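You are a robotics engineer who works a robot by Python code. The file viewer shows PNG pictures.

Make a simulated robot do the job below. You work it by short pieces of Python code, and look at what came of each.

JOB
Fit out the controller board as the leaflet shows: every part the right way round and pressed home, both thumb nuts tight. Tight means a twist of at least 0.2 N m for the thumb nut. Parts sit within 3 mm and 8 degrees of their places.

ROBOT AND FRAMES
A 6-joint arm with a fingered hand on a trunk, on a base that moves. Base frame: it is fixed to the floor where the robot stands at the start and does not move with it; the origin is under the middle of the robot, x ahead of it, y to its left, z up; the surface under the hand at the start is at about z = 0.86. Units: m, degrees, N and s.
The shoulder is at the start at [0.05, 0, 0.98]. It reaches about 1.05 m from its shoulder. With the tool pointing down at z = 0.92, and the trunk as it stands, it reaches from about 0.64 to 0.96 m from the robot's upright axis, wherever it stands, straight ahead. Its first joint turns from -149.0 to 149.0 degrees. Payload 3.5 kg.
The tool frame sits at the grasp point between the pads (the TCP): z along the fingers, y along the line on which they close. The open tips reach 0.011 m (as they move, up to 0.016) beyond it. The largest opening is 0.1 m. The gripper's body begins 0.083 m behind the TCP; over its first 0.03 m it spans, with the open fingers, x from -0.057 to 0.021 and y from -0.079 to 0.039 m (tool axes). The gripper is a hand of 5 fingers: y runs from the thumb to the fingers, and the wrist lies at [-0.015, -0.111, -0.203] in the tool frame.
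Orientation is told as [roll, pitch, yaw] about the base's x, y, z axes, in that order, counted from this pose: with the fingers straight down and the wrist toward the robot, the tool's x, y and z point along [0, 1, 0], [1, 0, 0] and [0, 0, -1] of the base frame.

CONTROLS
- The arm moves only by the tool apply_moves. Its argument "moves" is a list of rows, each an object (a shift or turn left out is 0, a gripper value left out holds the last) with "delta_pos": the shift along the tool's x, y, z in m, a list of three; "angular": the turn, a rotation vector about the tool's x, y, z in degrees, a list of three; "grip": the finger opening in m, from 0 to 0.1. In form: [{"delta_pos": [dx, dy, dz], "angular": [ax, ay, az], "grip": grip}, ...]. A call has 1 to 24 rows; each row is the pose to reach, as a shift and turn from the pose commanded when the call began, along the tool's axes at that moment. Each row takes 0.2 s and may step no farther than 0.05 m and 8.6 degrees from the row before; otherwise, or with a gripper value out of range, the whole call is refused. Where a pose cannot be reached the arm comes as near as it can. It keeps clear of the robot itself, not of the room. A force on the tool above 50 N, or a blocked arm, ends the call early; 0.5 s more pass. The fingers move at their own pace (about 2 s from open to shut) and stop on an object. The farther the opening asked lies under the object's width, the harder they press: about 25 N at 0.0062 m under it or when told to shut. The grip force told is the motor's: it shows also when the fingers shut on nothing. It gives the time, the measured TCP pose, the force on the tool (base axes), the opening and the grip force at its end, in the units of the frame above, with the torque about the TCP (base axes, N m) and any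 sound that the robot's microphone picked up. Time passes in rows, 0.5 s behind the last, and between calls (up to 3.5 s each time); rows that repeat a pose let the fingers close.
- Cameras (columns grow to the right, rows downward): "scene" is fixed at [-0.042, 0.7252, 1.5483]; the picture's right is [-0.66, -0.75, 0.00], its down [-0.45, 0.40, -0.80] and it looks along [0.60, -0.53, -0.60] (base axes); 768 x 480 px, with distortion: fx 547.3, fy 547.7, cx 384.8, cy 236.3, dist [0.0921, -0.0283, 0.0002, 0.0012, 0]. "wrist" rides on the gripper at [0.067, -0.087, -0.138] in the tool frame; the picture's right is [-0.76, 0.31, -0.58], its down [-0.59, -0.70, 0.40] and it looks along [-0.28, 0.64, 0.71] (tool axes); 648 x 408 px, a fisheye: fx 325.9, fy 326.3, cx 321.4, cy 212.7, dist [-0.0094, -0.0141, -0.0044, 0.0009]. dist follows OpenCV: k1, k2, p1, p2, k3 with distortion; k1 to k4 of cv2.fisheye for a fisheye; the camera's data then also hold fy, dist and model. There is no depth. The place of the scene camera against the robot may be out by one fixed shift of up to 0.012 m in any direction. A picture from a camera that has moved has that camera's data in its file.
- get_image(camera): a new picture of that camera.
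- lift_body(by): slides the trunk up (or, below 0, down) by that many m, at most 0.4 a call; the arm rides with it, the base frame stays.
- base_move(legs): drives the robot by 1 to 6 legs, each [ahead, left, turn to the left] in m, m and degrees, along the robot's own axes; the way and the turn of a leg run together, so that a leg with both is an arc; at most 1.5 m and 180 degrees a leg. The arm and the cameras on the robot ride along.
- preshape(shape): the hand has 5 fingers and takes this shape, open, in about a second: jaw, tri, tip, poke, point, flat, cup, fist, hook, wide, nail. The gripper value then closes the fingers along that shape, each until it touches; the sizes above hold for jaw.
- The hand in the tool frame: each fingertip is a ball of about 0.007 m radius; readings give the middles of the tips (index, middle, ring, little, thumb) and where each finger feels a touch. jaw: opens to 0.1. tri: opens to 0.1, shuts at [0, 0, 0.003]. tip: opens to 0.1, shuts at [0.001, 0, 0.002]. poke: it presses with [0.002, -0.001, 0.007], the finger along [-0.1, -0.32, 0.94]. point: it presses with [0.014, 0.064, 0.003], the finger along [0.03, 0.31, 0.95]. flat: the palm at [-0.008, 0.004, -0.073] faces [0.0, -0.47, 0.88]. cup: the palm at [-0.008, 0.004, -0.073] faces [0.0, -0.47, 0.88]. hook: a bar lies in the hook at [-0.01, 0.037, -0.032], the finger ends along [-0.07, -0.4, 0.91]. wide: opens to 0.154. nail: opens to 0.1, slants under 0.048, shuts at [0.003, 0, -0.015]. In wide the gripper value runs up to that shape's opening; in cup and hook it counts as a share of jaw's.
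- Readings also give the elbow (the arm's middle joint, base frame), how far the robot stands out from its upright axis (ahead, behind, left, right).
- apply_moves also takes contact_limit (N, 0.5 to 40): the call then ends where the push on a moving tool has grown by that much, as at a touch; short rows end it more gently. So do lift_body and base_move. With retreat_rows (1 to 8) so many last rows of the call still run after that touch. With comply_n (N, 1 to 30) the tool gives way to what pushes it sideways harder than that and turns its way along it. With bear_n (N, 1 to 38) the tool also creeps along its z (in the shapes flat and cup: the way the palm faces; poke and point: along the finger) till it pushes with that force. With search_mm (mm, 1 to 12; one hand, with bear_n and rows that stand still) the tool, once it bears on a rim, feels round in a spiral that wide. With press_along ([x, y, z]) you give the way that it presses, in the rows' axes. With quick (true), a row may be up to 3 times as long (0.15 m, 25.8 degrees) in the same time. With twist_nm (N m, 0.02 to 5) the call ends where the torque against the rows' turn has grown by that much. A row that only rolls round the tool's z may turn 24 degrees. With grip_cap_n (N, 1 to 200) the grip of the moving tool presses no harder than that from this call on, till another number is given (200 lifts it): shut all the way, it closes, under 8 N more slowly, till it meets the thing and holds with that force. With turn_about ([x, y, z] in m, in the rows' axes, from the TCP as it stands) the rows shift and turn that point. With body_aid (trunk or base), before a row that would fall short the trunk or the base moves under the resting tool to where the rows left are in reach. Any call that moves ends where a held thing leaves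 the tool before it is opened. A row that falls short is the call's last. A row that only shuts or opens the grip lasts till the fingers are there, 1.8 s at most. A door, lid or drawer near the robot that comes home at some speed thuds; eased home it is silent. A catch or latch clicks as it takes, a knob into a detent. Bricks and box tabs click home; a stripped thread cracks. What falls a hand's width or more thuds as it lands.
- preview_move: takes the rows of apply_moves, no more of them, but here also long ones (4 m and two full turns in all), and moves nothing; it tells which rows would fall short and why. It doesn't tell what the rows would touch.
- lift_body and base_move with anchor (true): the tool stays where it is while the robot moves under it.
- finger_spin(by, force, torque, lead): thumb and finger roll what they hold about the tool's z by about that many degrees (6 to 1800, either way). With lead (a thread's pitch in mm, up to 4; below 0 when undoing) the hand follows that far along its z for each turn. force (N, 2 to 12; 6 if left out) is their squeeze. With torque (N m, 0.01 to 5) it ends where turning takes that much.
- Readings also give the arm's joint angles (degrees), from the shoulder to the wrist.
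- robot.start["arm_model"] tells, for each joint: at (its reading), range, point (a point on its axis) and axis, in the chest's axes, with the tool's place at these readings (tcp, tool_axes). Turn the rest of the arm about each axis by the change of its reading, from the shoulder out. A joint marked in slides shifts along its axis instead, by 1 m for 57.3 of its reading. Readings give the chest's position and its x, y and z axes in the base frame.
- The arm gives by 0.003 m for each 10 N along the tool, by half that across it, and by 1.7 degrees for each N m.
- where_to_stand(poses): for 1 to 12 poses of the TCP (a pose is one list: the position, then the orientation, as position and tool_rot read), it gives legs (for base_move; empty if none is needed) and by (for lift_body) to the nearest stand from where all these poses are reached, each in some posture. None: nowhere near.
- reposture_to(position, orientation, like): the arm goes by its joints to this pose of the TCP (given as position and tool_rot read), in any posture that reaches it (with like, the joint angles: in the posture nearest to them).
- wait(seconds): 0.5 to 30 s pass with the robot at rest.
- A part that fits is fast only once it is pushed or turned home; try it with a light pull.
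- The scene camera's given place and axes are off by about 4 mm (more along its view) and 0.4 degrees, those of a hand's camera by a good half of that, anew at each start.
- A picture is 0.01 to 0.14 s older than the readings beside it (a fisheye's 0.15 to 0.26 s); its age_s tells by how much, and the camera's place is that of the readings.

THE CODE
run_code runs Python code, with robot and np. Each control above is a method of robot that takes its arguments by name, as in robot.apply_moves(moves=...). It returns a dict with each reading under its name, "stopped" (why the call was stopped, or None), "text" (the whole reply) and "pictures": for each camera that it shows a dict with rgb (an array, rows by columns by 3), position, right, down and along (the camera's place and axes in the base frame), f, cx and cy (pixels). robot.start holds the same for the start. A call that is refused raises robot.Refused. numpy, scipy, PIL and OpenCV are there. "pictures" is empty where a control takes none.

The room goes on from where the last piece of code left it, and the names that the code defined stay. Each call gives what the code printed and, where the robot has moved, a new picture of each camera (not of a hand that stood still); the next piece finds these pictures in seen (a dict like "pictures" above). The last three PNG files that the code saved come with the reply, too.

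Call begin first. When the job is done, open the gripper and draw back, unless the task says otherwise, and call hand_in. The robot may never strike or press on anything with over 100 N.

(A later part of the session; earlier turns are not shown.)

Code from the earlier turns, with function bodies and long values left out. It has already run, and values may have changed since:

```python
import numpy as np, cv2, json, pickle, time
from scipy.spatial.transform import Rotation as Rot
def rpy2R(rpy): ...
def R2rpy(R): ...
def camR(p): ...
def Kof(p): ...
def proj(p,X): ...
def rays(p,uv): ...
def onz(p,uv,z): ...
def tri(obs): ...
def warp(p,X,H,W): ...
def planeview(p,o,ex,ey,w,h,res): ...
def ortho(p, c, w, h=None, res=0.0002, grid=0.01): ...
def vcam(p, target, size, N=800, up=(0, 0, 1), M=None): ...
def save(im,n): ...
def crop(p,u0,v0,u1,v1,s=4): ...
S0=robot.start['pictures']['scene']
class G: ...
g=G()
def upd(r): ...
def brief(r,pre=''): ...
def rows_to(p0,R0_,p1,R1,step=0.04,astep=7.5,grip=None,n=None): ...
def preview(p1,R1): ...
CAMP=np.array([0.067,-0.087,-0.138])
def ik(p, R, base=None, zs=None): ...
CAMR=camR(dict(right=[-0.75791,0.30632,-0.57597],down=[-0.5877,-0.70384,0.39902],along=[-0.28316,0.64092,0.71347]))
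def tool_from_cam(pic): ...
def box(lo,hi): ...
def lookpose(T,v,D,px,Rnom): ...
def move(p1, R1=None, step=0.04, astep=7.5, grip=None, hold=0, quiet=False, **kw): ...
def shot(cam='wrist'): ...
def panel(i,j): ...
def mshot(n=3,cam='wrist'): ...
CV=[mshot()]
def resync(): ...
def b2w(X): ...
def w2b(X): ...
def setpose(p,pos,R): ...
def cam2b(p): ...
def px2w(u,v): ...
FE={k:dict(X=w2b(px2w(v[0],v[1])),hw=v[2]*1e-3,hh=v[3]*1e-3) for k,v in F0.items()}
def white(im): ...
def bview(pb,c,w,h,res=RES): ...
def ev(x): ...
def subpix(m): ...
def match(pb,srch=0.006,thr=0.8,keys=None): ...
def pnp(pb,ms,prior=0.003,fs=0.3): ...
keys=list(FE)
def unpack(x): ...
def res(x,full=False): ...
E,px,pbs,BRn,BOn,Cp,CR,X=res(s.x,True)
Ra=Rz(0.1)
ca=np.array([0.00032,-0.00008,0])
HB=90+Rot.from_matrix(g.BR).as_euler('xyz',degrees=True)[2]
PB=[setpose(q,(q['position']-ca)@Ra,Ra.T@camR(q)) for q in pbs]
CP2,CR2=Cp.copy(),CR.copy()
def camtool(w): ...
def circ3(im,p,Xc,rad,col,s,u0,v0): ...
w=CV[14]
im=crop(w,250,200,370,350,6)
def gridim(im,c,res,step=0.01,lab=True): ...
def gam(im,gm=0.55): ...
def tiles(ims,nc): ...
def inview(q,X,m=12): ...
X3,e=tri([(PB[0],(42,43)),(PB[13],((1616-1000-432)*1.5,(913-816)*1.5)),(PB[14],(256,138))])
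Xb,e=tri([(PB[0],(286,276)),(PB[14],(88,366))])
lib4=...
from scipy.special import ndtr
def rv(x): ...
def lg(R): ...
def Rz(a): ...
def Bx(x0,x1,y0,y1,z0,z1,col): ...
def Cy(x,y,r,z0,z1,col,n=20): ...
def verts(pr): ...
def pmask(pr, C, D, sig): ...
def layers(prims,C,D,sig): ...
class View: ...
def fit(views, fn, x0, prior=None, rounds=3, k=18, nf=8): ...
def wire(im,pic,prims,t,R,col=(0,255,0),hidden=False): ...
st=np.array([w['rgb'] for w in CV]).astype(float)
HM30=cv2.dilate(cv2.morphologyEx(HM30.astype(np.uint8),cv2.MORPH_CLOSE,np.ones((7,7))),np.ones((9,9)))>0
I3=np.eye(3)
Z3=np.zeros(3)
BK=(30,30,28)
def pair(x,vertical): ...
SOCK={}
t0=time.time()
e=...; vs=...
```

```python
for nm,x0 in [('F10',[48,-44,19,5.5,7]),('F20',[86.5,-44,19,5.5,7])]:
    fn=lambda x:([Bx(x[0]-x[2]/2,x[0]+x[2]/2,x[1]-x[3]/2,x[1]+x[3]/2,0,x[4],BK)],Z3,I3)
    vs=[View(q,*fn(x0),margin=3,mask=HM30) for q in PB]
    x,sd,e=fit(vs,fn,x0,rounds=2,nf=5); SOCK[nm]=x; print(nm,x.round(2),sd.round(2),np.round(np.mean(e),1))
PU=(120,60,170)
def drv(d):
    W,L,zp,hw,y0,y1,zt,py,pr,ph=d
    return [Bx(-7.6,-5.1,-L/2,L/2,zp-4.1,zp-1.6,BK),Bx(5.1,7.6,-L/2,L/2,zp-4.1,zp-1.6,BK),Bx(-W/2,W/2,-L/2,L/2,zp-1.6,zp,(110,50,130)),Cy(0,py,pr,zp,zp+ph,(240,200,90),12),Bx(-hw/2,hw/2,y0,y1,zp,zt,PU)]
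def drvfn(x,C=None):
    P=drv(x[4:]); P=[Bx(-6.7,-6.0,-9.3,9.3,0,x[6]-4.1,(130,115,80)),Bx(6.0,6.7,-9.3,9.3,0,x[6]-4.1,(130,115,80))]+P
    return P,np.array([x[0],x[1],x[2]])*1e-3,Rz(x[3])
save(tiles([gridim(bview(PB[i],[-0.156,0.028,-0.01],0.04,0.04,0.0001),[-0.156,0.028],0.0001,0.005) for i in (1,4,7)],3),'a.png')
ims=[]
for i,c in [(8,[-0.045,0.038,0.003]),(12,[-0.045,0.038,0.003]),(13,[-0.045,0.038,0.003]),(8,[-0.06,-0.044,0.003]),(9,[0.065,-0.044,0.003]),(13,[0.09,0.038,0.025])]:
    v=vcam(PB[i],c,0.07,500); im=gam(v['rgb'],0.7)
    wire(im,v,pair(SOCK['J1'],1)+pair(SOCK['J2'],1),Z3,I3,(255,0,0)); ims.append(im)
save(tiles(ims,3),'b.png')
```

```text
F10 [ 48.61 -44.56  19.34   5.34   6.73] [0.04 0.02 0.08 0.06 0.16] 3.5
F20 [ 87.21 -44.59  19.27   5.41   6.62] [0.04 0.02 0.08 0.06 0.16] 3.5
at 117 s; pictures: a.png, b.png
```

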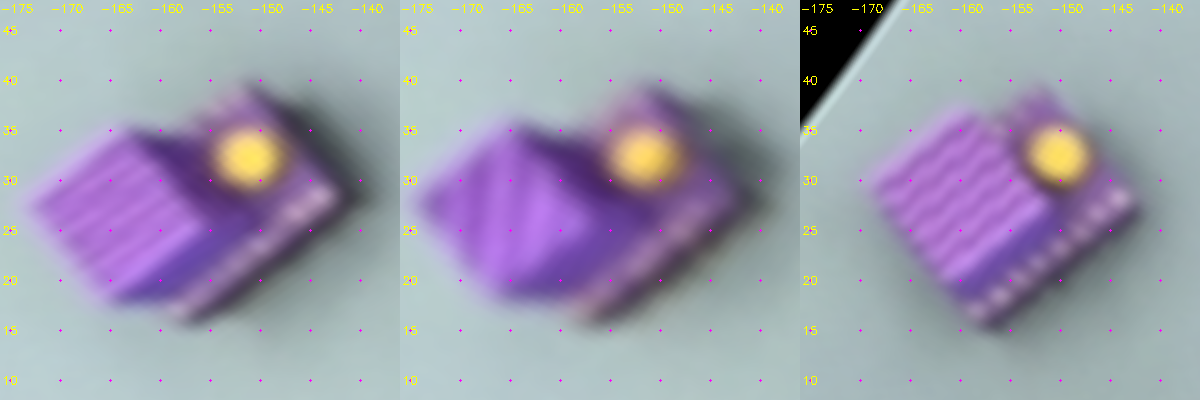

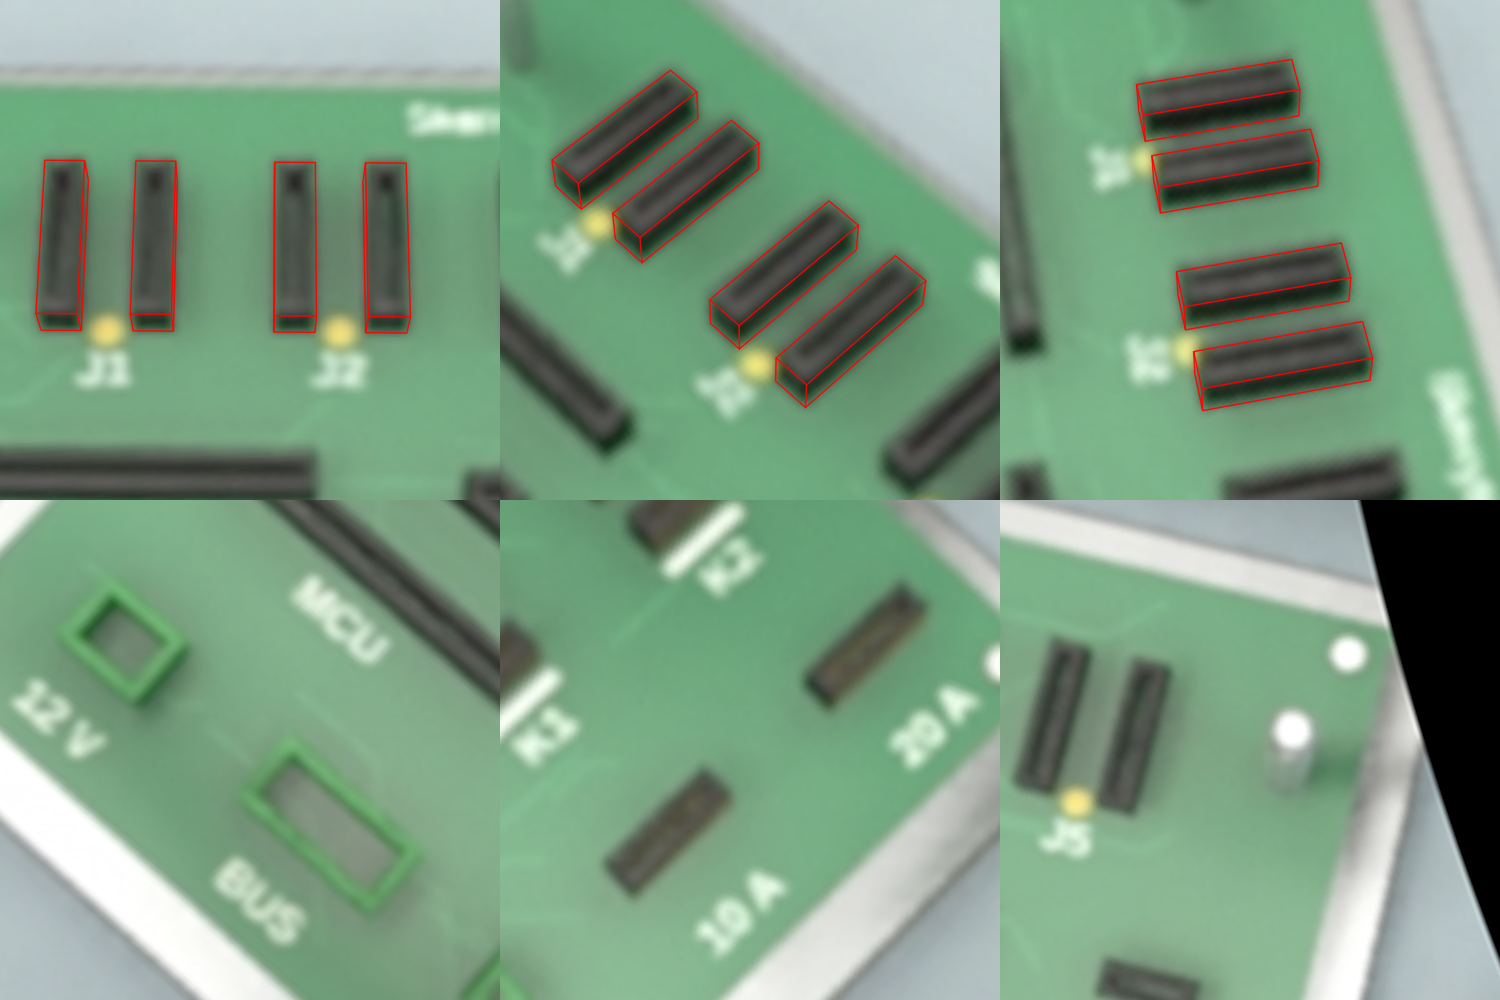

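```python
def drvfn(x):
    W,L,hw,y0,y1,zt,py,pr,ph=x[4:13]; zp=9.6
    P=[Bx(-6.7,-6.0,-9.3,9.3,zp-x[13],zp-4.1,(130,115,80)),Bx(6.0,6.7,-9.3,9.3,zp-x[13],zp-4.1,(130,115,80))]+drv([W,L,zp,hw,y0,y1,zt,py,pr,ph])
    return P,np.array([x[0],x[1],x[2]])*1e-3,Rz(x[3])
x0=[-155.2,27.5,-19.5,128,15.2,20.3,12,-3,9.5,20,-6.5,2.7,2,9.6]
qs=[q for i,q in enumerate(PB) if inview(q,X3,20) and i not in (13,14)]
vs=[View(q,*drvfn(x0),margin=4,mask=HM30,ground=0) for q in qs]
x,sd,e=fit(vs,drvfn,x0,prior=[5,5,5,10]+[2]*10); print(x.round(2),sd.round(2),e)
ims=[]
for q in qs:
    v=vcam(q,X3,0.045,380); ims.append(wire(gam(v['rgb'],0.75),v,*drvfn(x)))
save(tiles(ims,4),'a.png'); xd3=x
```

```text
[-154.77   27.9   -19.72  128.24   12.32   19.95   12.38   -2.36    9.33   21.61   -6.62    2.83    3.27   10.15] [0.06 0.04 0.12 0.19 0.26 0.1  0.09 0.06 0.07 0.12 0.06 0.05 0.13 0.22] [np.float64(7.741613328541171), np.float64(9.107742495676622), np.float64(7.226277382108744), np.float64(9.123705174688626), np.float64(8.587077997113738), np.float64(6.6028046917979495), np.float64(6.901252187546396), np.float64(5.762614381106287), np.float64(7.276662384948071)]
at 117 s; pictures: a.png
```

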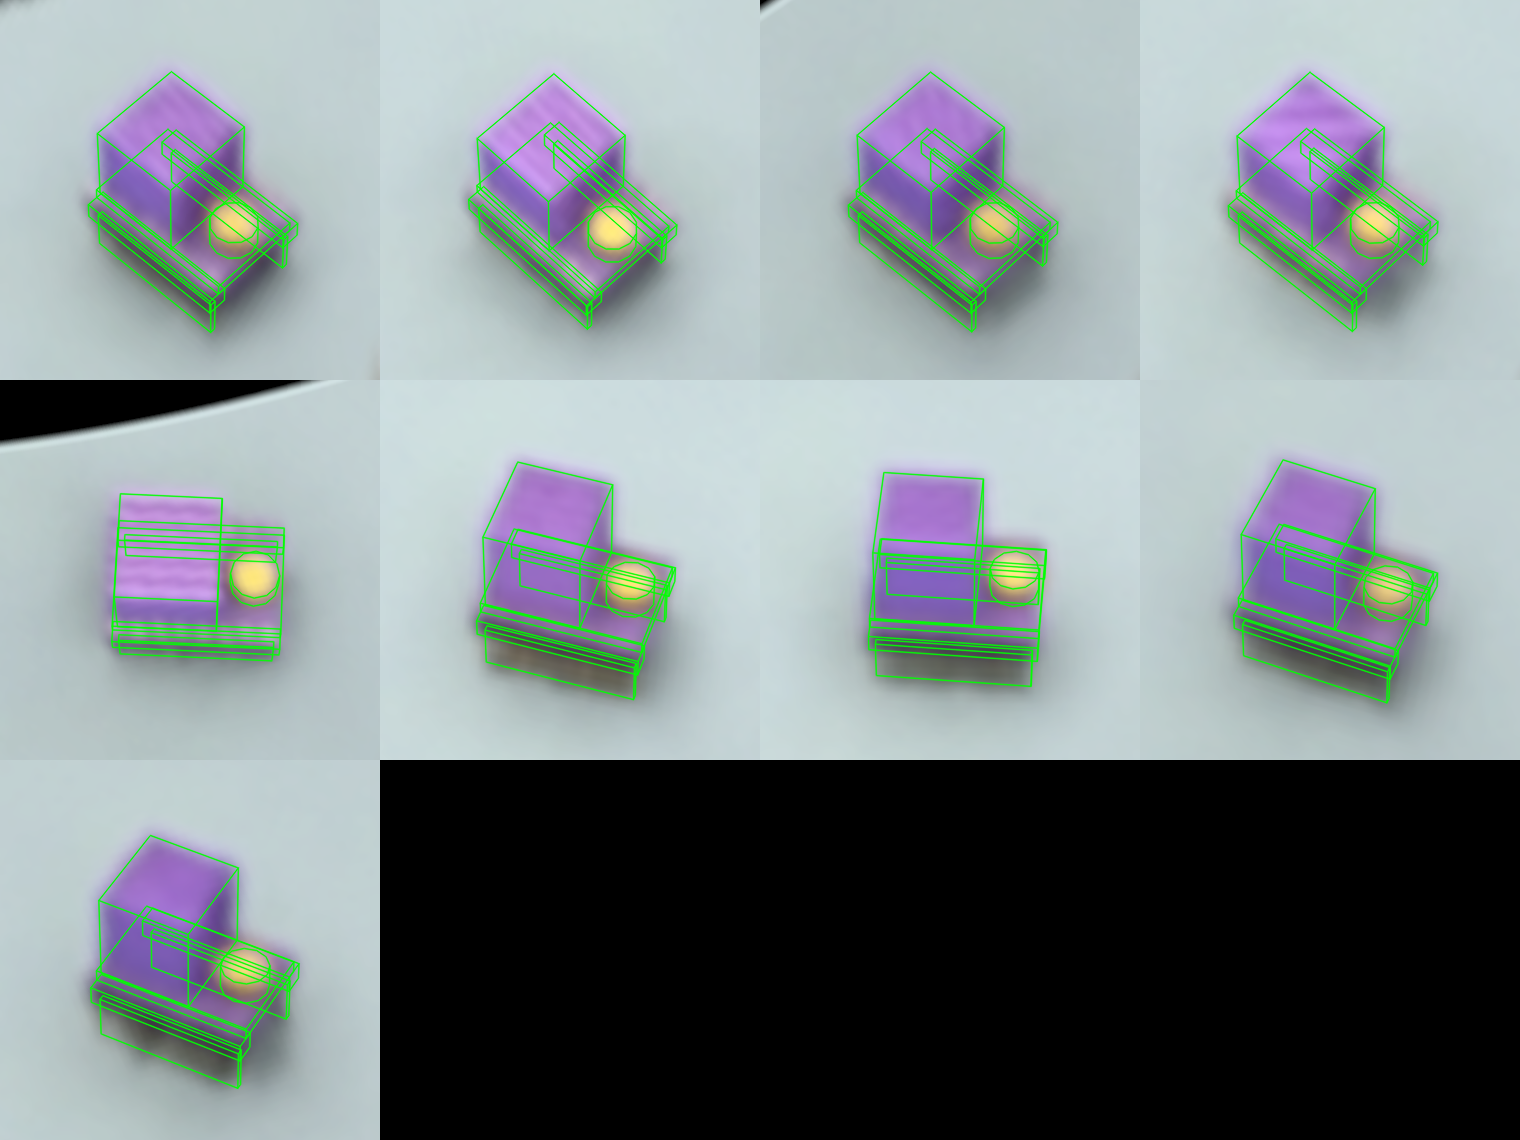

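```python
lib5=r'''
RB0=np.diag([-1.,1,-1])
def Rb(psi,roll=0,pitch=0): return Rz(psi)@RB0@rv([pitch,0,0])@rv([0,roll,0])
def est(w):
    p1,R1=tool_from_cam(w); p2,R2=w['read']
    return (p1+p2)/2,R1@rv(lg(R1.T@R2)/2)
def camb(w):
    p,R=est(w); return cam2b(setpose(w,p+R@CP2,R@CR2))
def toolb(pb):
    R=camR(pb)@CR2.T; return pb['position']-R@CP2,R
def yawof(R): return np.degrees(np.arctan2(-R[0,1],R[1,1]))
def loc(w,keys=None,srch=0.005,verbose=True):
    pb0=camb(w); ms=match(pb0,srch,0.8,keys)
    if len(ms)<5:
        if verbose: print('few landmarks',len(ms))
        return pb0,False
    # common shift first
    d=np.median([v[2] for v in ms.values()],0); ms={k:v for k,v in ms.items() if np.linalg.norm(v[2]-d)<0.002}
    pb0s=setpose(pb0,pb0['position']-d,camR(pb0))
    pb,e=pnp(pb0s,ms,0.0012); ms=match(pb,0.0014,0.84,keys)
    if len(ms)<5: return pb0,False
    pb,e=pnp(pb0s,ms,0.0012)
    if verbose: print('loc n=%d med=%.2f max=%.2f'%(len(ms),np.median(list(e.values())),max(e.values())),'vs reading',np.round((toolb(pb)[0]-toolb(pb0)[0])*1e3,1),np.round(lg(camR(pb)@camR(pb0).T),2))
    return pb,True
def sync(n=1):
    w=mshot(n); g.cp,g.cR=est(w); return w
def mb(pmm,R=None,**kw):
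    return move(b2w(np.array(pmm,float)*1e-3),None if R is None else g.BR@R,**kw)
def cb(): return w2b(g.cp)*1e3,g.BR.T@g.cR
def mrel(dmm,dR=None,**kw):
    p,R=cb(); return mb(p+np.array(dmm,float),R if dR is None else rv(dR)@R,**kw)
def ikb(pmm,R,**kw): return {k:(float(v) if k!='ok' else v) for k,v in ik(b2w(np.array(pmm,float)*1e-3),g.BR@R,**kw).items()}
def setgrip(gp,n=3,**kw):
    r=upd(robot.apply_moves(moves=[dict(grip=float(gp))]*n,**kw)); return r
def Fb(r): return np.array(r['wrist_force'])@g.BR
def handmask(gp,dil=3,extra=0):
    pass
'''
open('lib5.py','w').write(lib5); exec(lib5)
w=sync()
tgt=np.array([-157.5,25.7]); Rg=Rb(128.2)
print(ikb([*tgt,0],Rg))
r=mb([*tgt,100],Rg,hold=2); DV=[]
w=mshot(3); pb,ok=loc(w); DV.append(pb); print(toolb(pb)[0]*1e3,yawof(toolb(pb)[1]))
r=mb([*tgt,40],Rg,hold=2,step=0.015,contact_limit=4)
w=mshot(3); pb,ok=loc(w); DV.append(pb); print(toolb(pb)[0]*1e3,yawof(toolb(pb)[1]))
save(tiles([wire(gam(v['rgb'],0.75),v,*drvfn(xd3)) for v in [vcam(q,X3,0.06,600) for q in DV]],2),'a.png')
```

```text
{'yaw': 39.2, 'el': -7.8, 'L': 0.829, 'bend': 83.1, 'ok': False}
 pos [0.4639, 0.3865, 0.9806] rot [0.0, -0.2, 146.0] F [-0.8, -0.1, 0.2] T [0.0, -0.01, 0.04] w 0.0335 gf 0.2 
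loc n=17 med=0.05 max=0.14 vs reading [-1.9 -1.   0.1] [-0.02 -0.05 -0.03]
[-153.5542   24.9884  101.0226] 127.08654613257306
 pos [0.462, 0.3845, 0.9206] rot [-0.5, -0.1, 145.9] F [0.0, -0.1, 0.3] T [-0.02, 0.02, -0.03] w 0.0335 gf 0.1 
loc n=13 med=0.07 max=0.14 vs reading [-1.7 -1.1 -1.6] [-0.1  -0.09 -0.04]
[-153.0617   22.8579   39.9194] 127.01279520889908
at 122 s; pictures: scene, wrist, a.png
```

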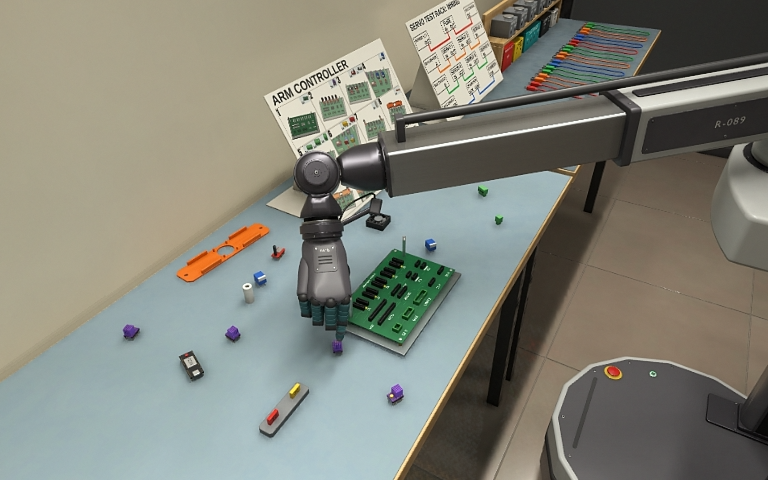

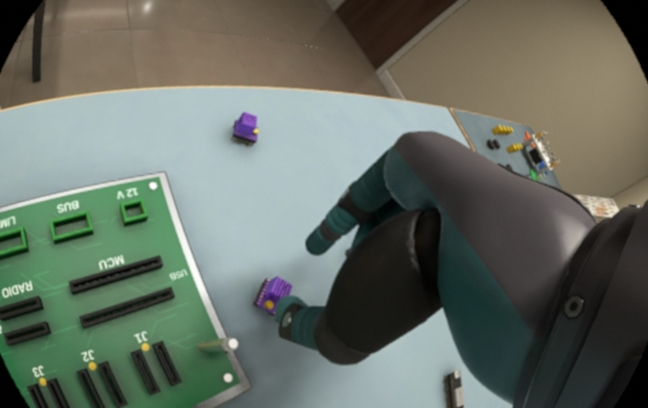

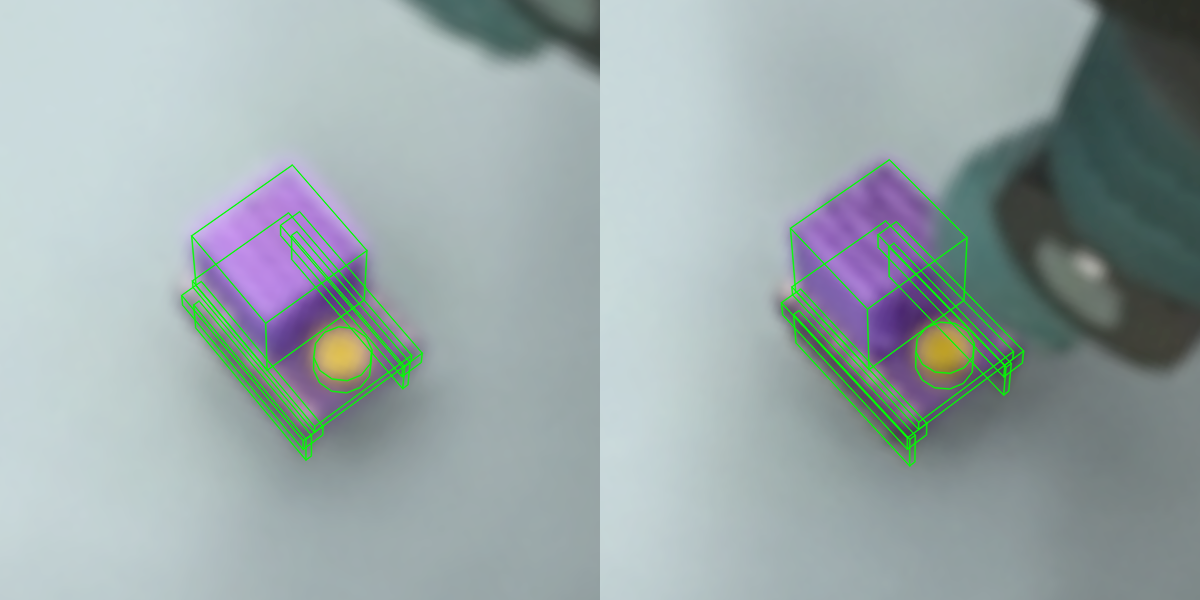

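```python
def baseb(): 
    c=g.r['chest position']; return w2b([c[0],c[1],0.8792])[:2]*1e3
def ikx(pmm,R,bx,by=None,zs=None):
    by=baseb()[1] if by is None else by
    b=b2w([bx*1e-3,by*1e-3,0]); return ikb(pmm,R,base=(b[0],b[1],HB),zs=zs)
def margin(k): return min((k['L']-0.483)/0.03,(0.808-k['L'])/0.03,(114-k['bend'])/6)
def scan(poses,by=None):
    return [(bx,round(min(margin(ikx(p,R,bx,by)) for p,R in poses),1)) for bx in range(-700,701,50)]
print(baseb(),g.r['chest position'],g.r['joint angles'],g.r['trunk travel left (down, up)'])
print([s for s in scan([([*tgt,0],Rg),([*tgt,100],Rg),([-65,42,20],Rb(0)),([-65,42,100],Rb(0))]) if s[1]>-0.5])
print([s for s in scan([([65,42,20],Rb(0)),([65,42,100],Rb(0))]) if s[1]>-0.5])
```

```text
[ 440.8137 -578.1556] [0.0848, -0.3705, 1.1952] [-38.8, 85.0, 0.0, 19.2, 37.4, -84.4, -91.8] [-0.693, 0.017]
[(-200, -0.3), (-150, -0.4), (50, -0.4), (100, 0.0), (150, 0.6), (200, 1.3), (250, 2.2), (300, 2.0), (350, 1.1), (400, 0.2)]
[(-550, 0.8), (-500, 2.1), (-450, 3.4), (-400, 4.6), (-350, 4.9), (-300, 3.8), (-250, 2.8), (-200, 1.8), (-150, 1.0), (-100, 0.3), (-50, -0.2), (200, -0.3), (250, 0.2), (300, 0.9), (350, 1.7), (400, 2.6), (450, 3.6), (500, 4.6), (550, 4.8), (600, 3.6), (650, 2.3), (700, 1.0)]
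at 122 s; pictures: none, as the robot has not moved
```

```python
_mb=mb
def mb(pmm,R=None,force=False,**kw):
    k=ikb(pmm,cb()[1] if R is None else R)
    if not k['ok'] and not force: raise RuntimeError('out of reach %s'%k)
    return _mb(pmm,R,**kw)
def base_to(bx,by=-578.):
    cur=baseb(); ax=g.r['chest axes'][0]; h=np.degrees(np.arctan2(ax[1],ax[0]))
    d=g.BR@np.array([bx-cur[0],by-cur[1],0])*1e-3; d=Rz(-h)@d
    assert -600<=by<=-480
    turn=HB-h if abs(HB-h)>0.7 else 0
    r=upd(robot.base_move(legs=[[float(d[0]),float(d[1]),float(turn)]]))
    if r['stopped']: print('BASE STOP',r['stopped'])
    w=sync(2); print('base',baseb().round(),r['robot x, y, heading'],'tool',cb()[0].round(1)); return w
w=sync()
r=mb([-120,0,110],Rb(120),hold=1)
w=base_to(305)
pb,ok=loc(w)
r=mb([*tgt,45],Rg,hold=2,step=0.02)
w=mshot(3); pb,ok=loc(w); DV.append(pb); print(toolb(pb)[0]*1e3,yawof(toolb(pb)[1]))
```

```text
pos [0.4527, 0.3492, 0.9891] rot [0.4, 0.0, 138.8] F [0.0, -0.2, 0.3] T [0.0, -0.02, -0.01] w 0.0335 gf 0.0 
base [ 304. -579.] [0.0416, -0.2467, 19.0] tool [-255.2    3.4  110.6]
few landmarks 0
 pos [0.4618, 0.3923, 0.923] rot [-0.1, -0.1, 147.3] F [0.2, -0.2, -0.8] T [0.0, 0.0, -0.04] w 0.0335 gf 0.0 
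loc n=12 med=0.09 max=0.20 vs reading [-1.7 -1.3 -2.3] [-0.14 -0.04 -0.4 ]
[-161.0023   24.5257   42.3039] 127.99924216472503
at 126 s; pictures: scene, wrist
```

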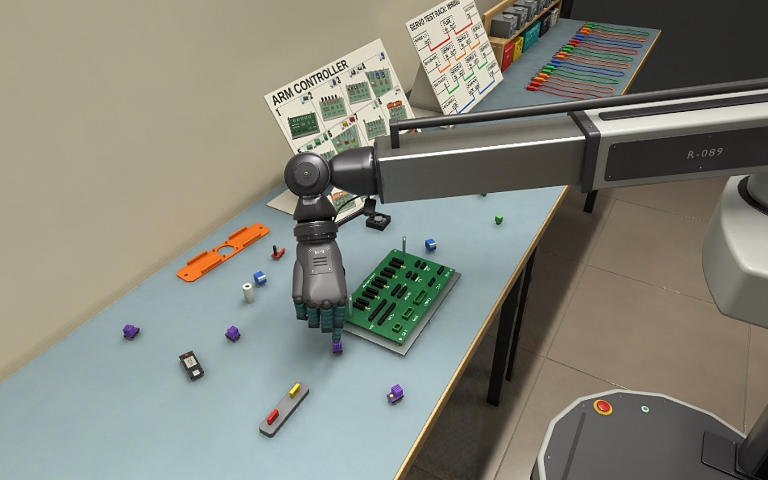

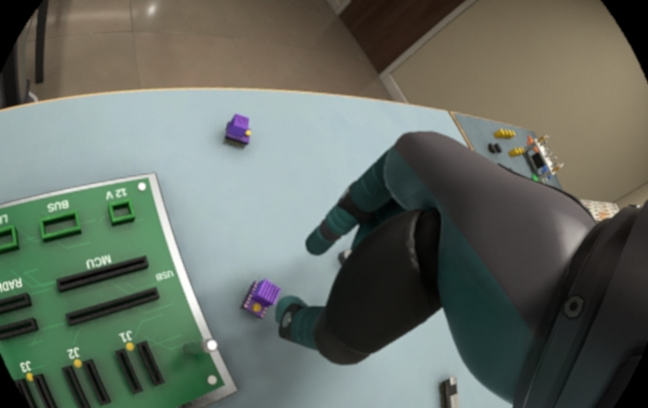

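```python
r=mb([-160,-25,45],Rg,grip=0.02,hold=2)
r=mb([-160,-25,2],Rg,hold=2,step=0.015,contact_limit=3)
w=mshot(3); pb,ok=loc(w); DV.append(pb); print(toolb(pb)[0]*1e3,yawof(toolb(pb)[1]))
r=mb([-160,-25,-12],Rg,step=0.0008,contact_limit=2); print(r['text'])
r=upd(robot.wait(seconds=1)); brief(r)
w=mshot(3); pb,ok=loc(w); print(toolb(pb)[0]*1e3,yawof(toolb(pb)[1]),w2b(est(w)[0])*1e3)
```

```text
pos [0.4137, 0.3794, 0.924] rot [-0.1, 0.0, 147.2] F [0.1, -0.1, 0.0] T [-0.01, 0.03, 0.02] w 0.0193 gf 0.1 
 pos [0.4132, 0.3791, 0.8807] rot [-0.1, 0.0, 147.2] F [-0.5, -0.1, -0.6] T [0.0, -0.01, 0.01] w 0.02 gf 0.0 
loc n=5 med=0.09 max=0.10 vs reading [-1.6 -2.4 -2. ] [ 0.01 -0.02 -0.09]
[-164.1139  -26.2885   -0.4415] 128.2887487014224
OFF/STOP  stopped in row 13: the force on the tool changed by as much as was asked; the commanded pose now lies on the row's line, as far along as the tool got [-0.0004  0.0024  0.0063]
 pos [0.4134, 0.3794, 0.8735] rot [-0.1, 0.0, 147.2] F [0.7, 0.3, 2.3] T [-0.06, 0.0, -0.05] w 0.0191 gf 0.1 STOP:stopped in row 13: the force on the tool changed by as much as was asked; the commanded pose now lies on the row's line, as far along as the tool got
time_s: 133.2
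position: [0.4134, 0.3794, 0.8735]
tool_rot: [-0.1, 0.0, 147.2]
wrist_force: [0.7, 0.3, 2.3]
ft_torque: [-0.06, 0.0, -0.05]
width: 0.0191
grasp_force: 0.1
shape: tip
fingertips: [[0.0016, 0.0166, 0.0039], [-0.0091, -0.0119, -0.0322], [-0.0241, -0.0165, -0.0407], [-0.0327, -0.0159, -0.0491], [0.0, -0.0177, 0.0035]]
touch: [-, -, -, -, [0.0044, -0.0199, 0.012]]
joint angles: [-33.5, 80.3, 0.0, 13.3, 37.2, -85.0, -99.6]
elbow: [0.4563, 0.2545, 1.0918]
joints allow a turn about the tool's z of: [240.0, -70.0]
trunk travel left (down, up): [-0.691, 0.019]
robot x, y, heading: [0.0416, -0.2469, 19.0]
stands out: [0.693, 0.327, 0.523, 0.31]
chest position: [0.0397, -0.2406, 1.1962]
chest axes: [[0.945, 0.3271, 0.0008], [-0.3271, 0.945, -0.0014], [-0.0012, 0.0011, 1.0]]
stopped in row 13: the force on the tool changed by as much as was asked; the commanded pose now lies on the row's line, as far along as the tool got
 pos [0.4133, 0.3794, 0.873] rot [0.0, 0.0, 147.2] F [-0.1, -0.5, 1.2] T [-0.03, -0.07, 0.01] w 0.0206 gf 0.0 
loc n=5 med=0.13 max=0.21 vs reading [-2.2 -2.3 -2.5] [ 0.07 -0.03 -0.1 ]
[-164.3613  -27.212    -8.9234] 128.25538249395862 [-162.211   -24.9312   -6.4259]
at 134 s; pictures: scene, wrist
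```

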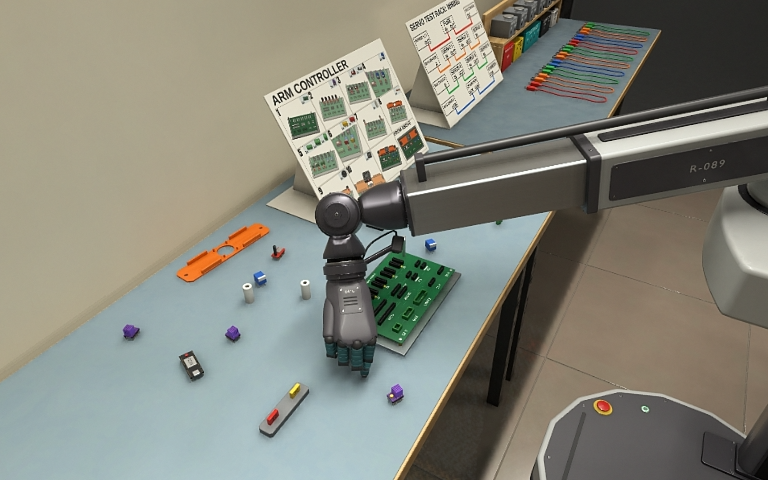

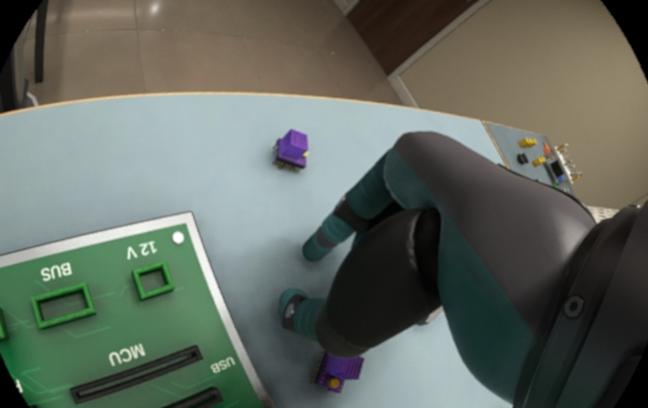

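```python
def handmask(w,extra=1.5,pic=None):
    # capsule model of thumb and index in the tool frame + fixed palm mask
    ct=camtool(w); ft=w['ft']; gp=(ft[0,1]-ft[4,1])/2
    return handmask_at(gp,extra)
def handmask_at(gp,extra=1.5):
    ct=camtool(CV[0]); m=np.zeros((408,648),np.uint8)
    ch=[([0,gp-0.0004,0.0037],7),([0,gp+0.012,-0.025],8)],[([0,-gp-0.0004,0.003],7.3),([0.004,-gp-0.004,0.003],7.5),([0.004,-gp-0.011,-0.012],8.5),([0.003,-gp*0.6-0.022,-0.04],10)]
    for c in ch:
        for (a,ra),(b,rb) in zip(c[:-1],c[1:]):
            for s in np.linspace(0,1,8):
                X=np.array(a)*(1-s)+np.array(b)*s; rr=(ra*(1-s)+rb*s)*1e-3; uv=proj(ct,X)[0]
                cv2.circle(m,tuple(np.round(uv*16).astype(int).tolist()),int(16*(rr/np.linalg.norm(X-CP2)*327+extra)),1,-1,8,4)
    pm=cv2.erode(HM30.astype(np.uint8),np.ones((5,5)))>0; pm[:,:330]=False
    return (m>0)|pm
r=mb([-160,-25,25],Rg,step=0.015,grip=0.026)
r=mb([*(tgt+[3,1.5]),25],Rg,step=0.015,hold=2)
w=mshot(4); pb,ok=loc(w); DV.append(pb); print(toolb(pb)[0]*1e3,yawof(toolb(pb)[1]))
def drvfn(x):
    hw,y0,y1,zt,py,pr,ph=x[4:11]; zp=9.6
    P=[Bx(-6.7,-6.0,-9.3,9.3,zp-x[11],zp-4.1,(130,115,80)),Bx(6.0,6.7,-9.3,9.3,zp-x[11],zp-4.1,(130,115,80))]+drv([x[12],x[13],zp,hw,y0,y1,zt,py,pr,ph])
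    return P,np.array([x[0],x[1],x[2]])*1e-3,Rz(x[3])
x0=[-154.8,27.9,-19.9,128.2,12.2,-2.4,9.5,21.6,-6.6,2.8,3,9.8,15.2,20.3]
qs=[q for i,q in enumerate(PB) if inview(q,X3,20) and i not in (13,14)]
vs=[View(q,*drvfn(x0),margin=4,mask=HM30,ground=0) for q in qs]+[View(q,*drvfn(x0),margin=4,mask=handmask(q,2.5),ground=0) for q in DV if q is not DV[3]]
x,sd,e=fit(vs,drvfn,x0,prior=[5,5,5,10]+[2]*8+[0.1,0.3]); print(x.round(2),sd.round(2),np.round(e,1)); xd3=x
ims=[]
for q in [DV[0],DV[2],DV[-1]]:
    v=vcam(q,X3,0.045,500); ims.append(gam(v['rgb'],0.75)); 
for q in [DV[0],DV[2],DV[-1]]:
    v=vcam(q,X3,0.045,500); ims.append(wire(gam(v['rgb'],0.75),v,*drvfn(x)))
save(tiles(ims,3),'a.png')
im=w['rgb'].copy(); m=handmask(w); im[m]=im[m]*0.7+np.array([70,0,0]); save(crop(im,230,190,390,370,4),'b.png')
```

```text
pos [0.4135, 0.3778, 0.903] rot [-0.1, 0.0, 147.2] F [-0.1, -1.7, -0.3] T [-0.01, 0.02, -0.02] w 0.0245 gf 0.1 
 pos [0.4647, 0.3885, 0.9021] rot [-0.1, -0.2, 146.8] F [0.1, 0.2, -0.5] T [0.01, 0.01, -0.01] w 0.0245 gf 0.1 
loc n=12 med=0.10 max=0.23 vs reading [-2.7 -2.2 -1.3] [-0.18 -0.13 -0.01]
[-156.0541   25.7697   22.1079] 127.9092844733643
[-154.68   27.93  -20.    128.45   12.33   -2.37    9.42   21.91   -6.46    2.91    3.35    9.46   14.94   19.64] [0.05 0.03 0.1  0.06 0.07 0.05 0.06 0.1  0.06 0.04 0.12 0.23 0.08 0.08] [ 8.   9.3  7.5  9.   8.8  6.8  6.9  6.   7.5  9.9  7.7  8.  10.5]
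at 137 s; pictures: scene, wrist, a.png, b.png
```

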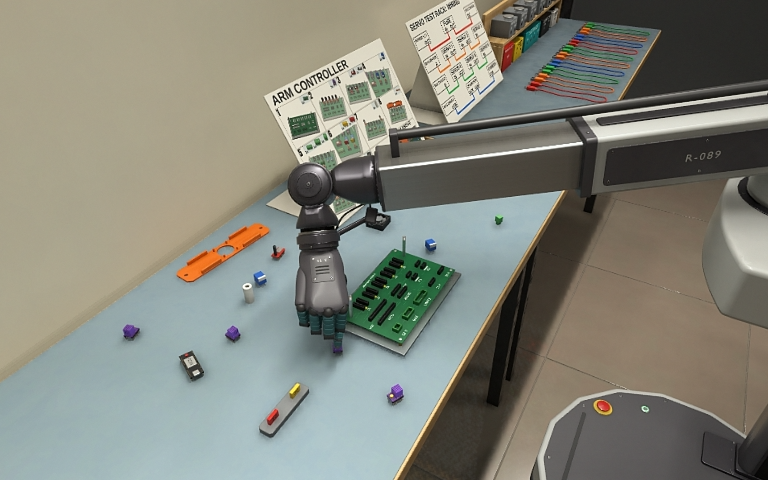

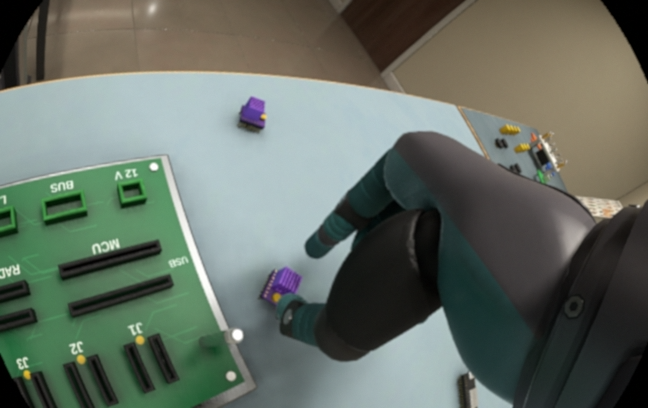

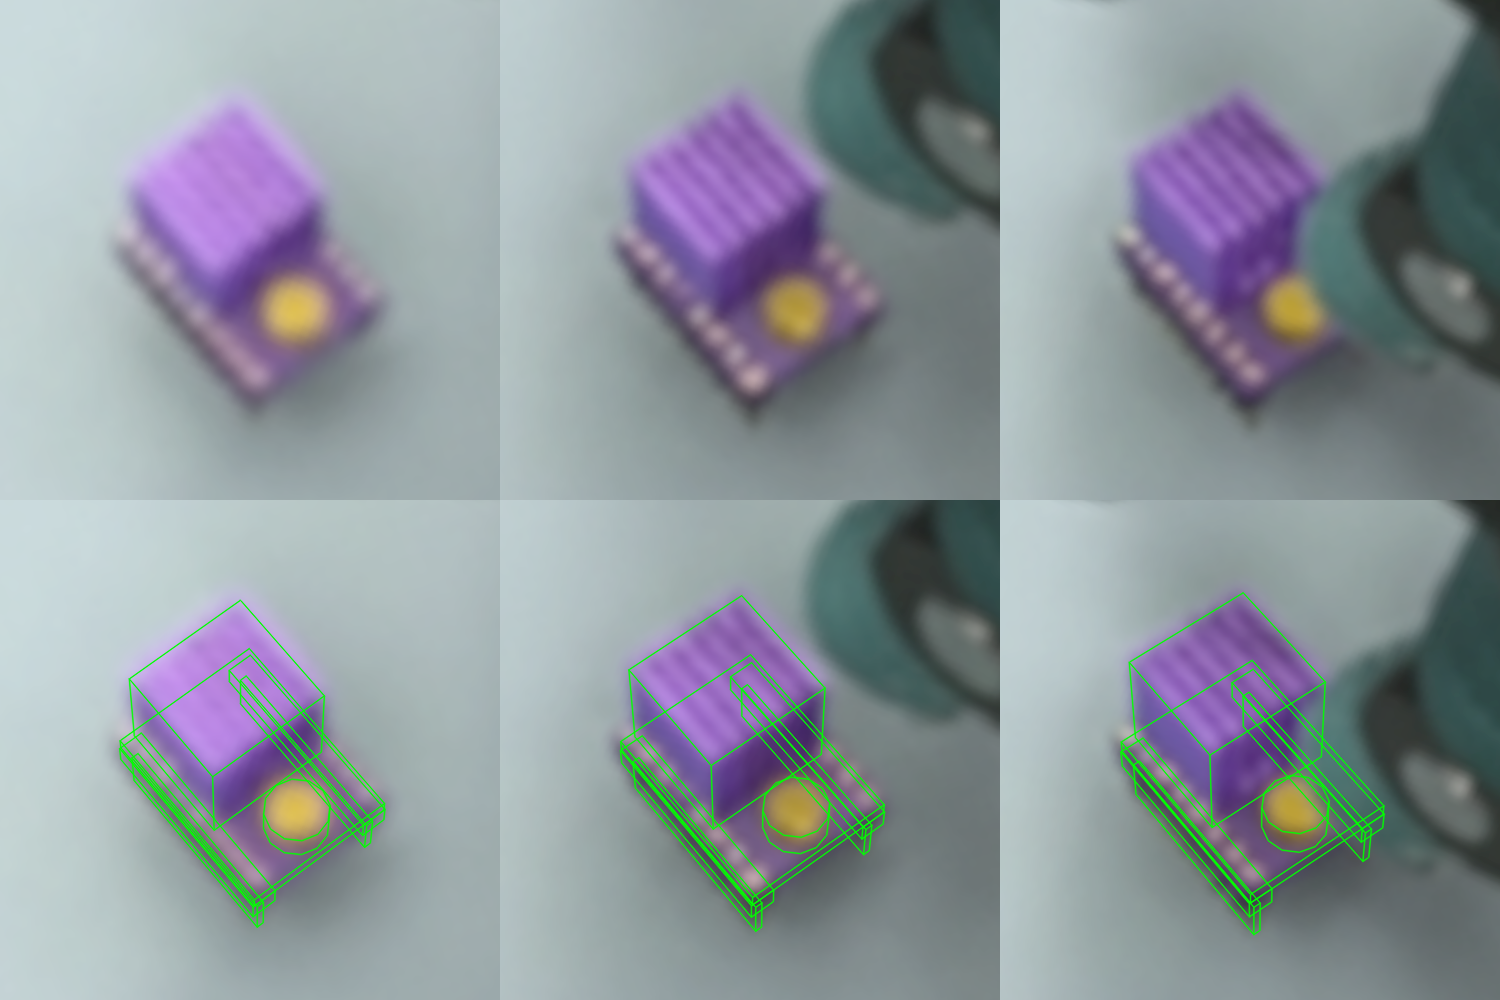

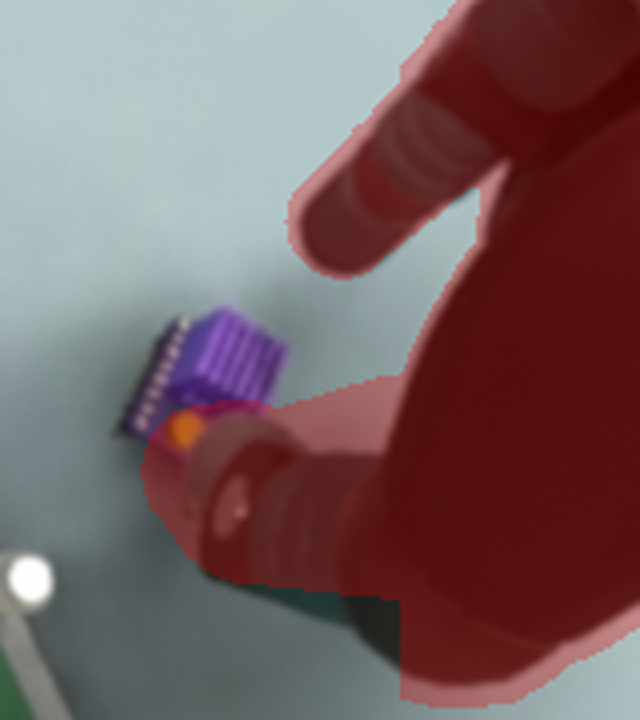

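```python
r=mb([-160,20,70],Rg,step=0.02); r=mb([-190,-30,90],Rg,hold=1)
HMS={}; ims=[]
for gp in [0.04,0.032,0.026,0.02,0.016,0.012,0.008,0.004]:
    setgrip(gp,4); w=mshot(3); HMS[gp]=w; ims.append(crop(w,260,200,380,370,3)); print(gp,w['ft'][[0,4]].ravel()*1000)
save(tiles(ims,4),'a.png')
setgrip(0.026)
```

```text
pos [0.4559, 0.3916, 0.9474] rot [-0.1, -0.2, 146.8] F [-0.1, 0.1, 0.4] T [0.01, -0.02, -0.01] w 0.0245 gf 0.1 
 pos [0.3986, 0.4021, 0.9688] rot [-0.2, -0.1, 146.8] F [-0.1, 0.5, 0.3] T [0.05, 0.01, 0.0] w 0.0245 gf 0.1 
0.04 [  0.   26.4   3.6   0.  -28.8   1.9]
0.032 [  0.3  24.3   3.7  -0.1 -23.2   3.8]
0.026 [ -0.1  20.4   4.2  -0.2 -20.3   3.2]
0.02 [ -0.2  16.2   3.   -0.3 -16.5   3.6]
0.016 [  1.1  14.9   3.2   0.2 -15.9   2.5]
0.012 [  1.4  13.6   2.6   0.4 -13.    2. ]
0.008 [  2.3  11.5   3.4  -0.1 -12.5   3.6]
0.004 [  2.1   9.3   2.1   0.5 -10.1   3.4]
at 154 s; pictures: scene, wrist, a.png
```

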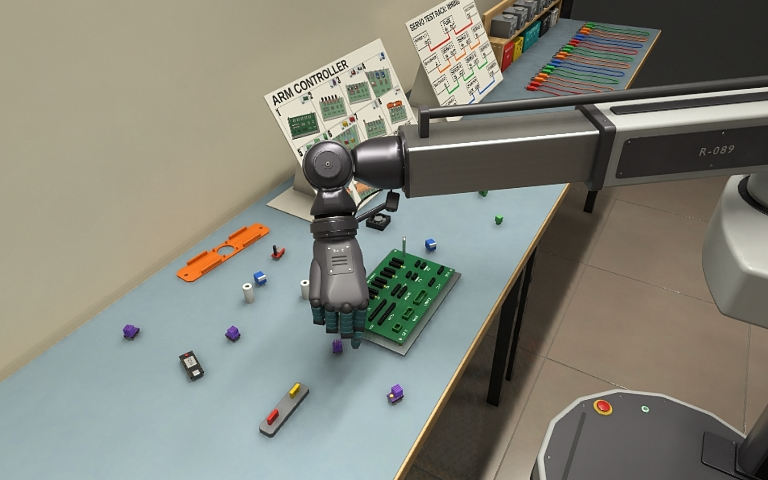

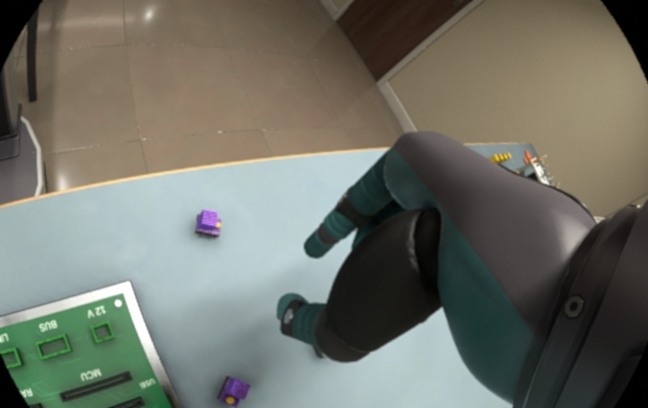

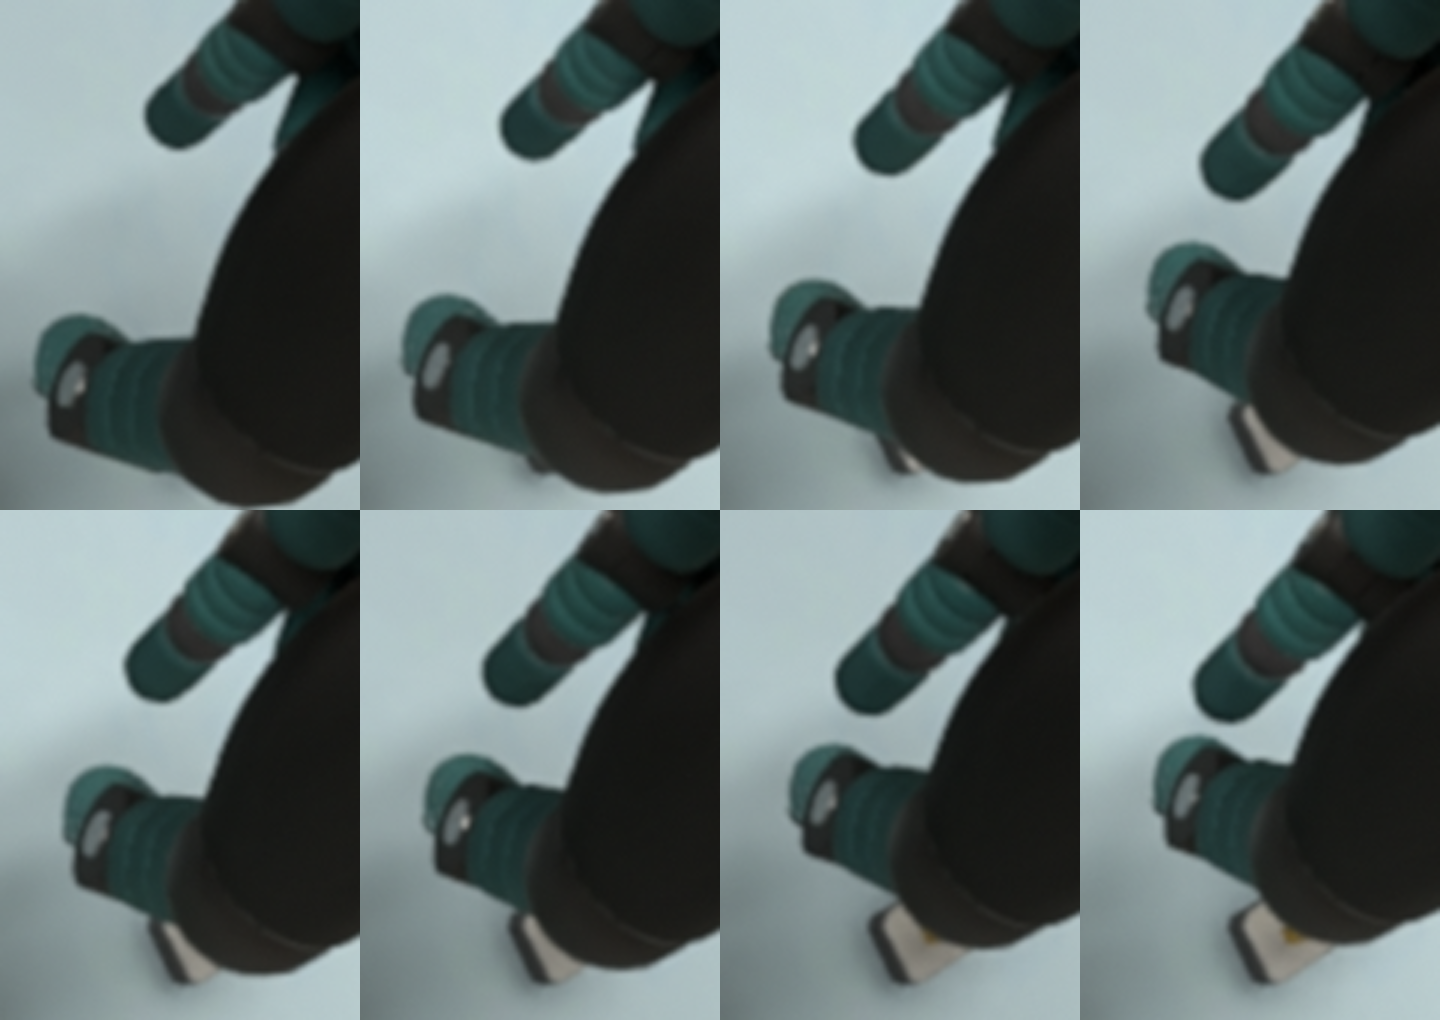

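```python
HMK={}
for gp,w in HMS.items():
    m=(w['rgb'][...,0]<100); roi=np.zeros_like(m); roi[200:375,262:380]=True
    m=np.where(roi,m,cv2.erode(HM30.astype(np.uint8),np.ones((5,5)))>0); m[:,:262]=False
    m=cv2.morphologyEx(m.astype(np.uint8),cv2.MORPH_OPEN,np.ones((3,3))); 
    cs,_=cv2.findContours(m,cv2.RETR_EXTERNAL,cv2.CHAIN_APPROX_NONE); mm=np.zeros_like(m)
    th=m.copy(); th[:280]=0; th[:,330:]=0
    for c in cv2.findContours(th,cv2.RETR_EXTERNAL,cv2.CHAIN_APPROX_NONE)[0]: cv2.drawContours(m,[c],-1,1,-1)
    HMK[gp]=m
def hmask(gp,d=2):
    k=min(HMK,key=lambda a:abs(a-gp))
    return cv2.dilate(HMK[k],cv2.getStructuringElement(cv2.MORPH_ELLIPSE,(2*d+1,2*d+1)))>0
def servo(pmm,R,tol=0.3,it=3,keys=None,**kw):
    for i in range(it+1):
        w=mshot(2); pb,ok=loc(w,keys,verbose=False); p,Rt=toolb(pb); d=np.array(pmm)-p*1e3; dr=lg(R@Rt.T)
        print(' servo err',d.round(2),dr.round(2),ok)
        if (abs(d).max()<tol and abs(dr).max()<0.4) or i==it or not ok: return pb
        mrel(d,dr,hold=1,quiet=True,step=0.01,**kw)
Rg=Rb(128.45); hs=xd3[:2]+(Rz(128.45)@[0,3.5,0])[:2]
G3=np.r_[hs,2.8]-Rg@[0.5,-0.3,0]; print(G3)
r=mb([-160,20,70],Rg); r=mb(G3+[2.5,2,22],Rg,step=0.015,hold=1,grip=0.02)
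pb=servo(G3+[0,0,20],Rg)
r=mrel([0,0,-20],step=0.003,contact_limit=2.5,hold=1)
w=mshot(4); pb,ok=loc(w); print(toolb(pb)[0]*1e3,yawof(toolb(pb)[1]),g.r['text'].count('touch'))
v=vcam(pb,X3,0.05,600); save(np.hstack([gam(v['rgb'],0.75),wire(gam(v['rgb'],0.75),v,*drvfn(xd3))]),'a.png')
```

```text
[-157.9654   25.9573    2.8   ]
 pos [0.454, 0.391, 0.9478] rot [0.0, -0.1, 147.5] F [0.0, -1.0, -0.7] T [0.03, 0.03, -0.01] w 0.0268 gf 0.0 
 pos [0.4642, 0.3911, 0.9031] rot [0.0, 0.0, 147.4] F [0.9, 0.1, 0.0] T [0.02, 0.01, -0.02] w 0.019 gf 0.1 
 servo err [-0.45  0.21  1.04] [ 0.1   0.06 -0.  ] True
 servo err [0.36 0.61 0.54] [ 0.11  0.06 -0.02] True
 servo err [ 1.02 -0.19 -0.74] [ 0.11 -0.    0.01] True
 servo err [-1.3  -0.39 -0.93] [ 0.07 -0.01  0.02] True
 pos [0.4654, 0.3891, 0.884] rot [0.0, 0.0, 147.4] F [-0.2, 0.6, -0.3] T [0.0, -0.03, 0.02] w 0.019 gf 0.1 
loc n=12 med=0.11 max=0.42 vs reading [-2.1 -1.6 -1. ] [-0.15 -0.05 -0.04]
[-156.904    26.2856    3.8715] 128.44515131321072 0
at 160 s; pictures: scene, wrist, a.png
```

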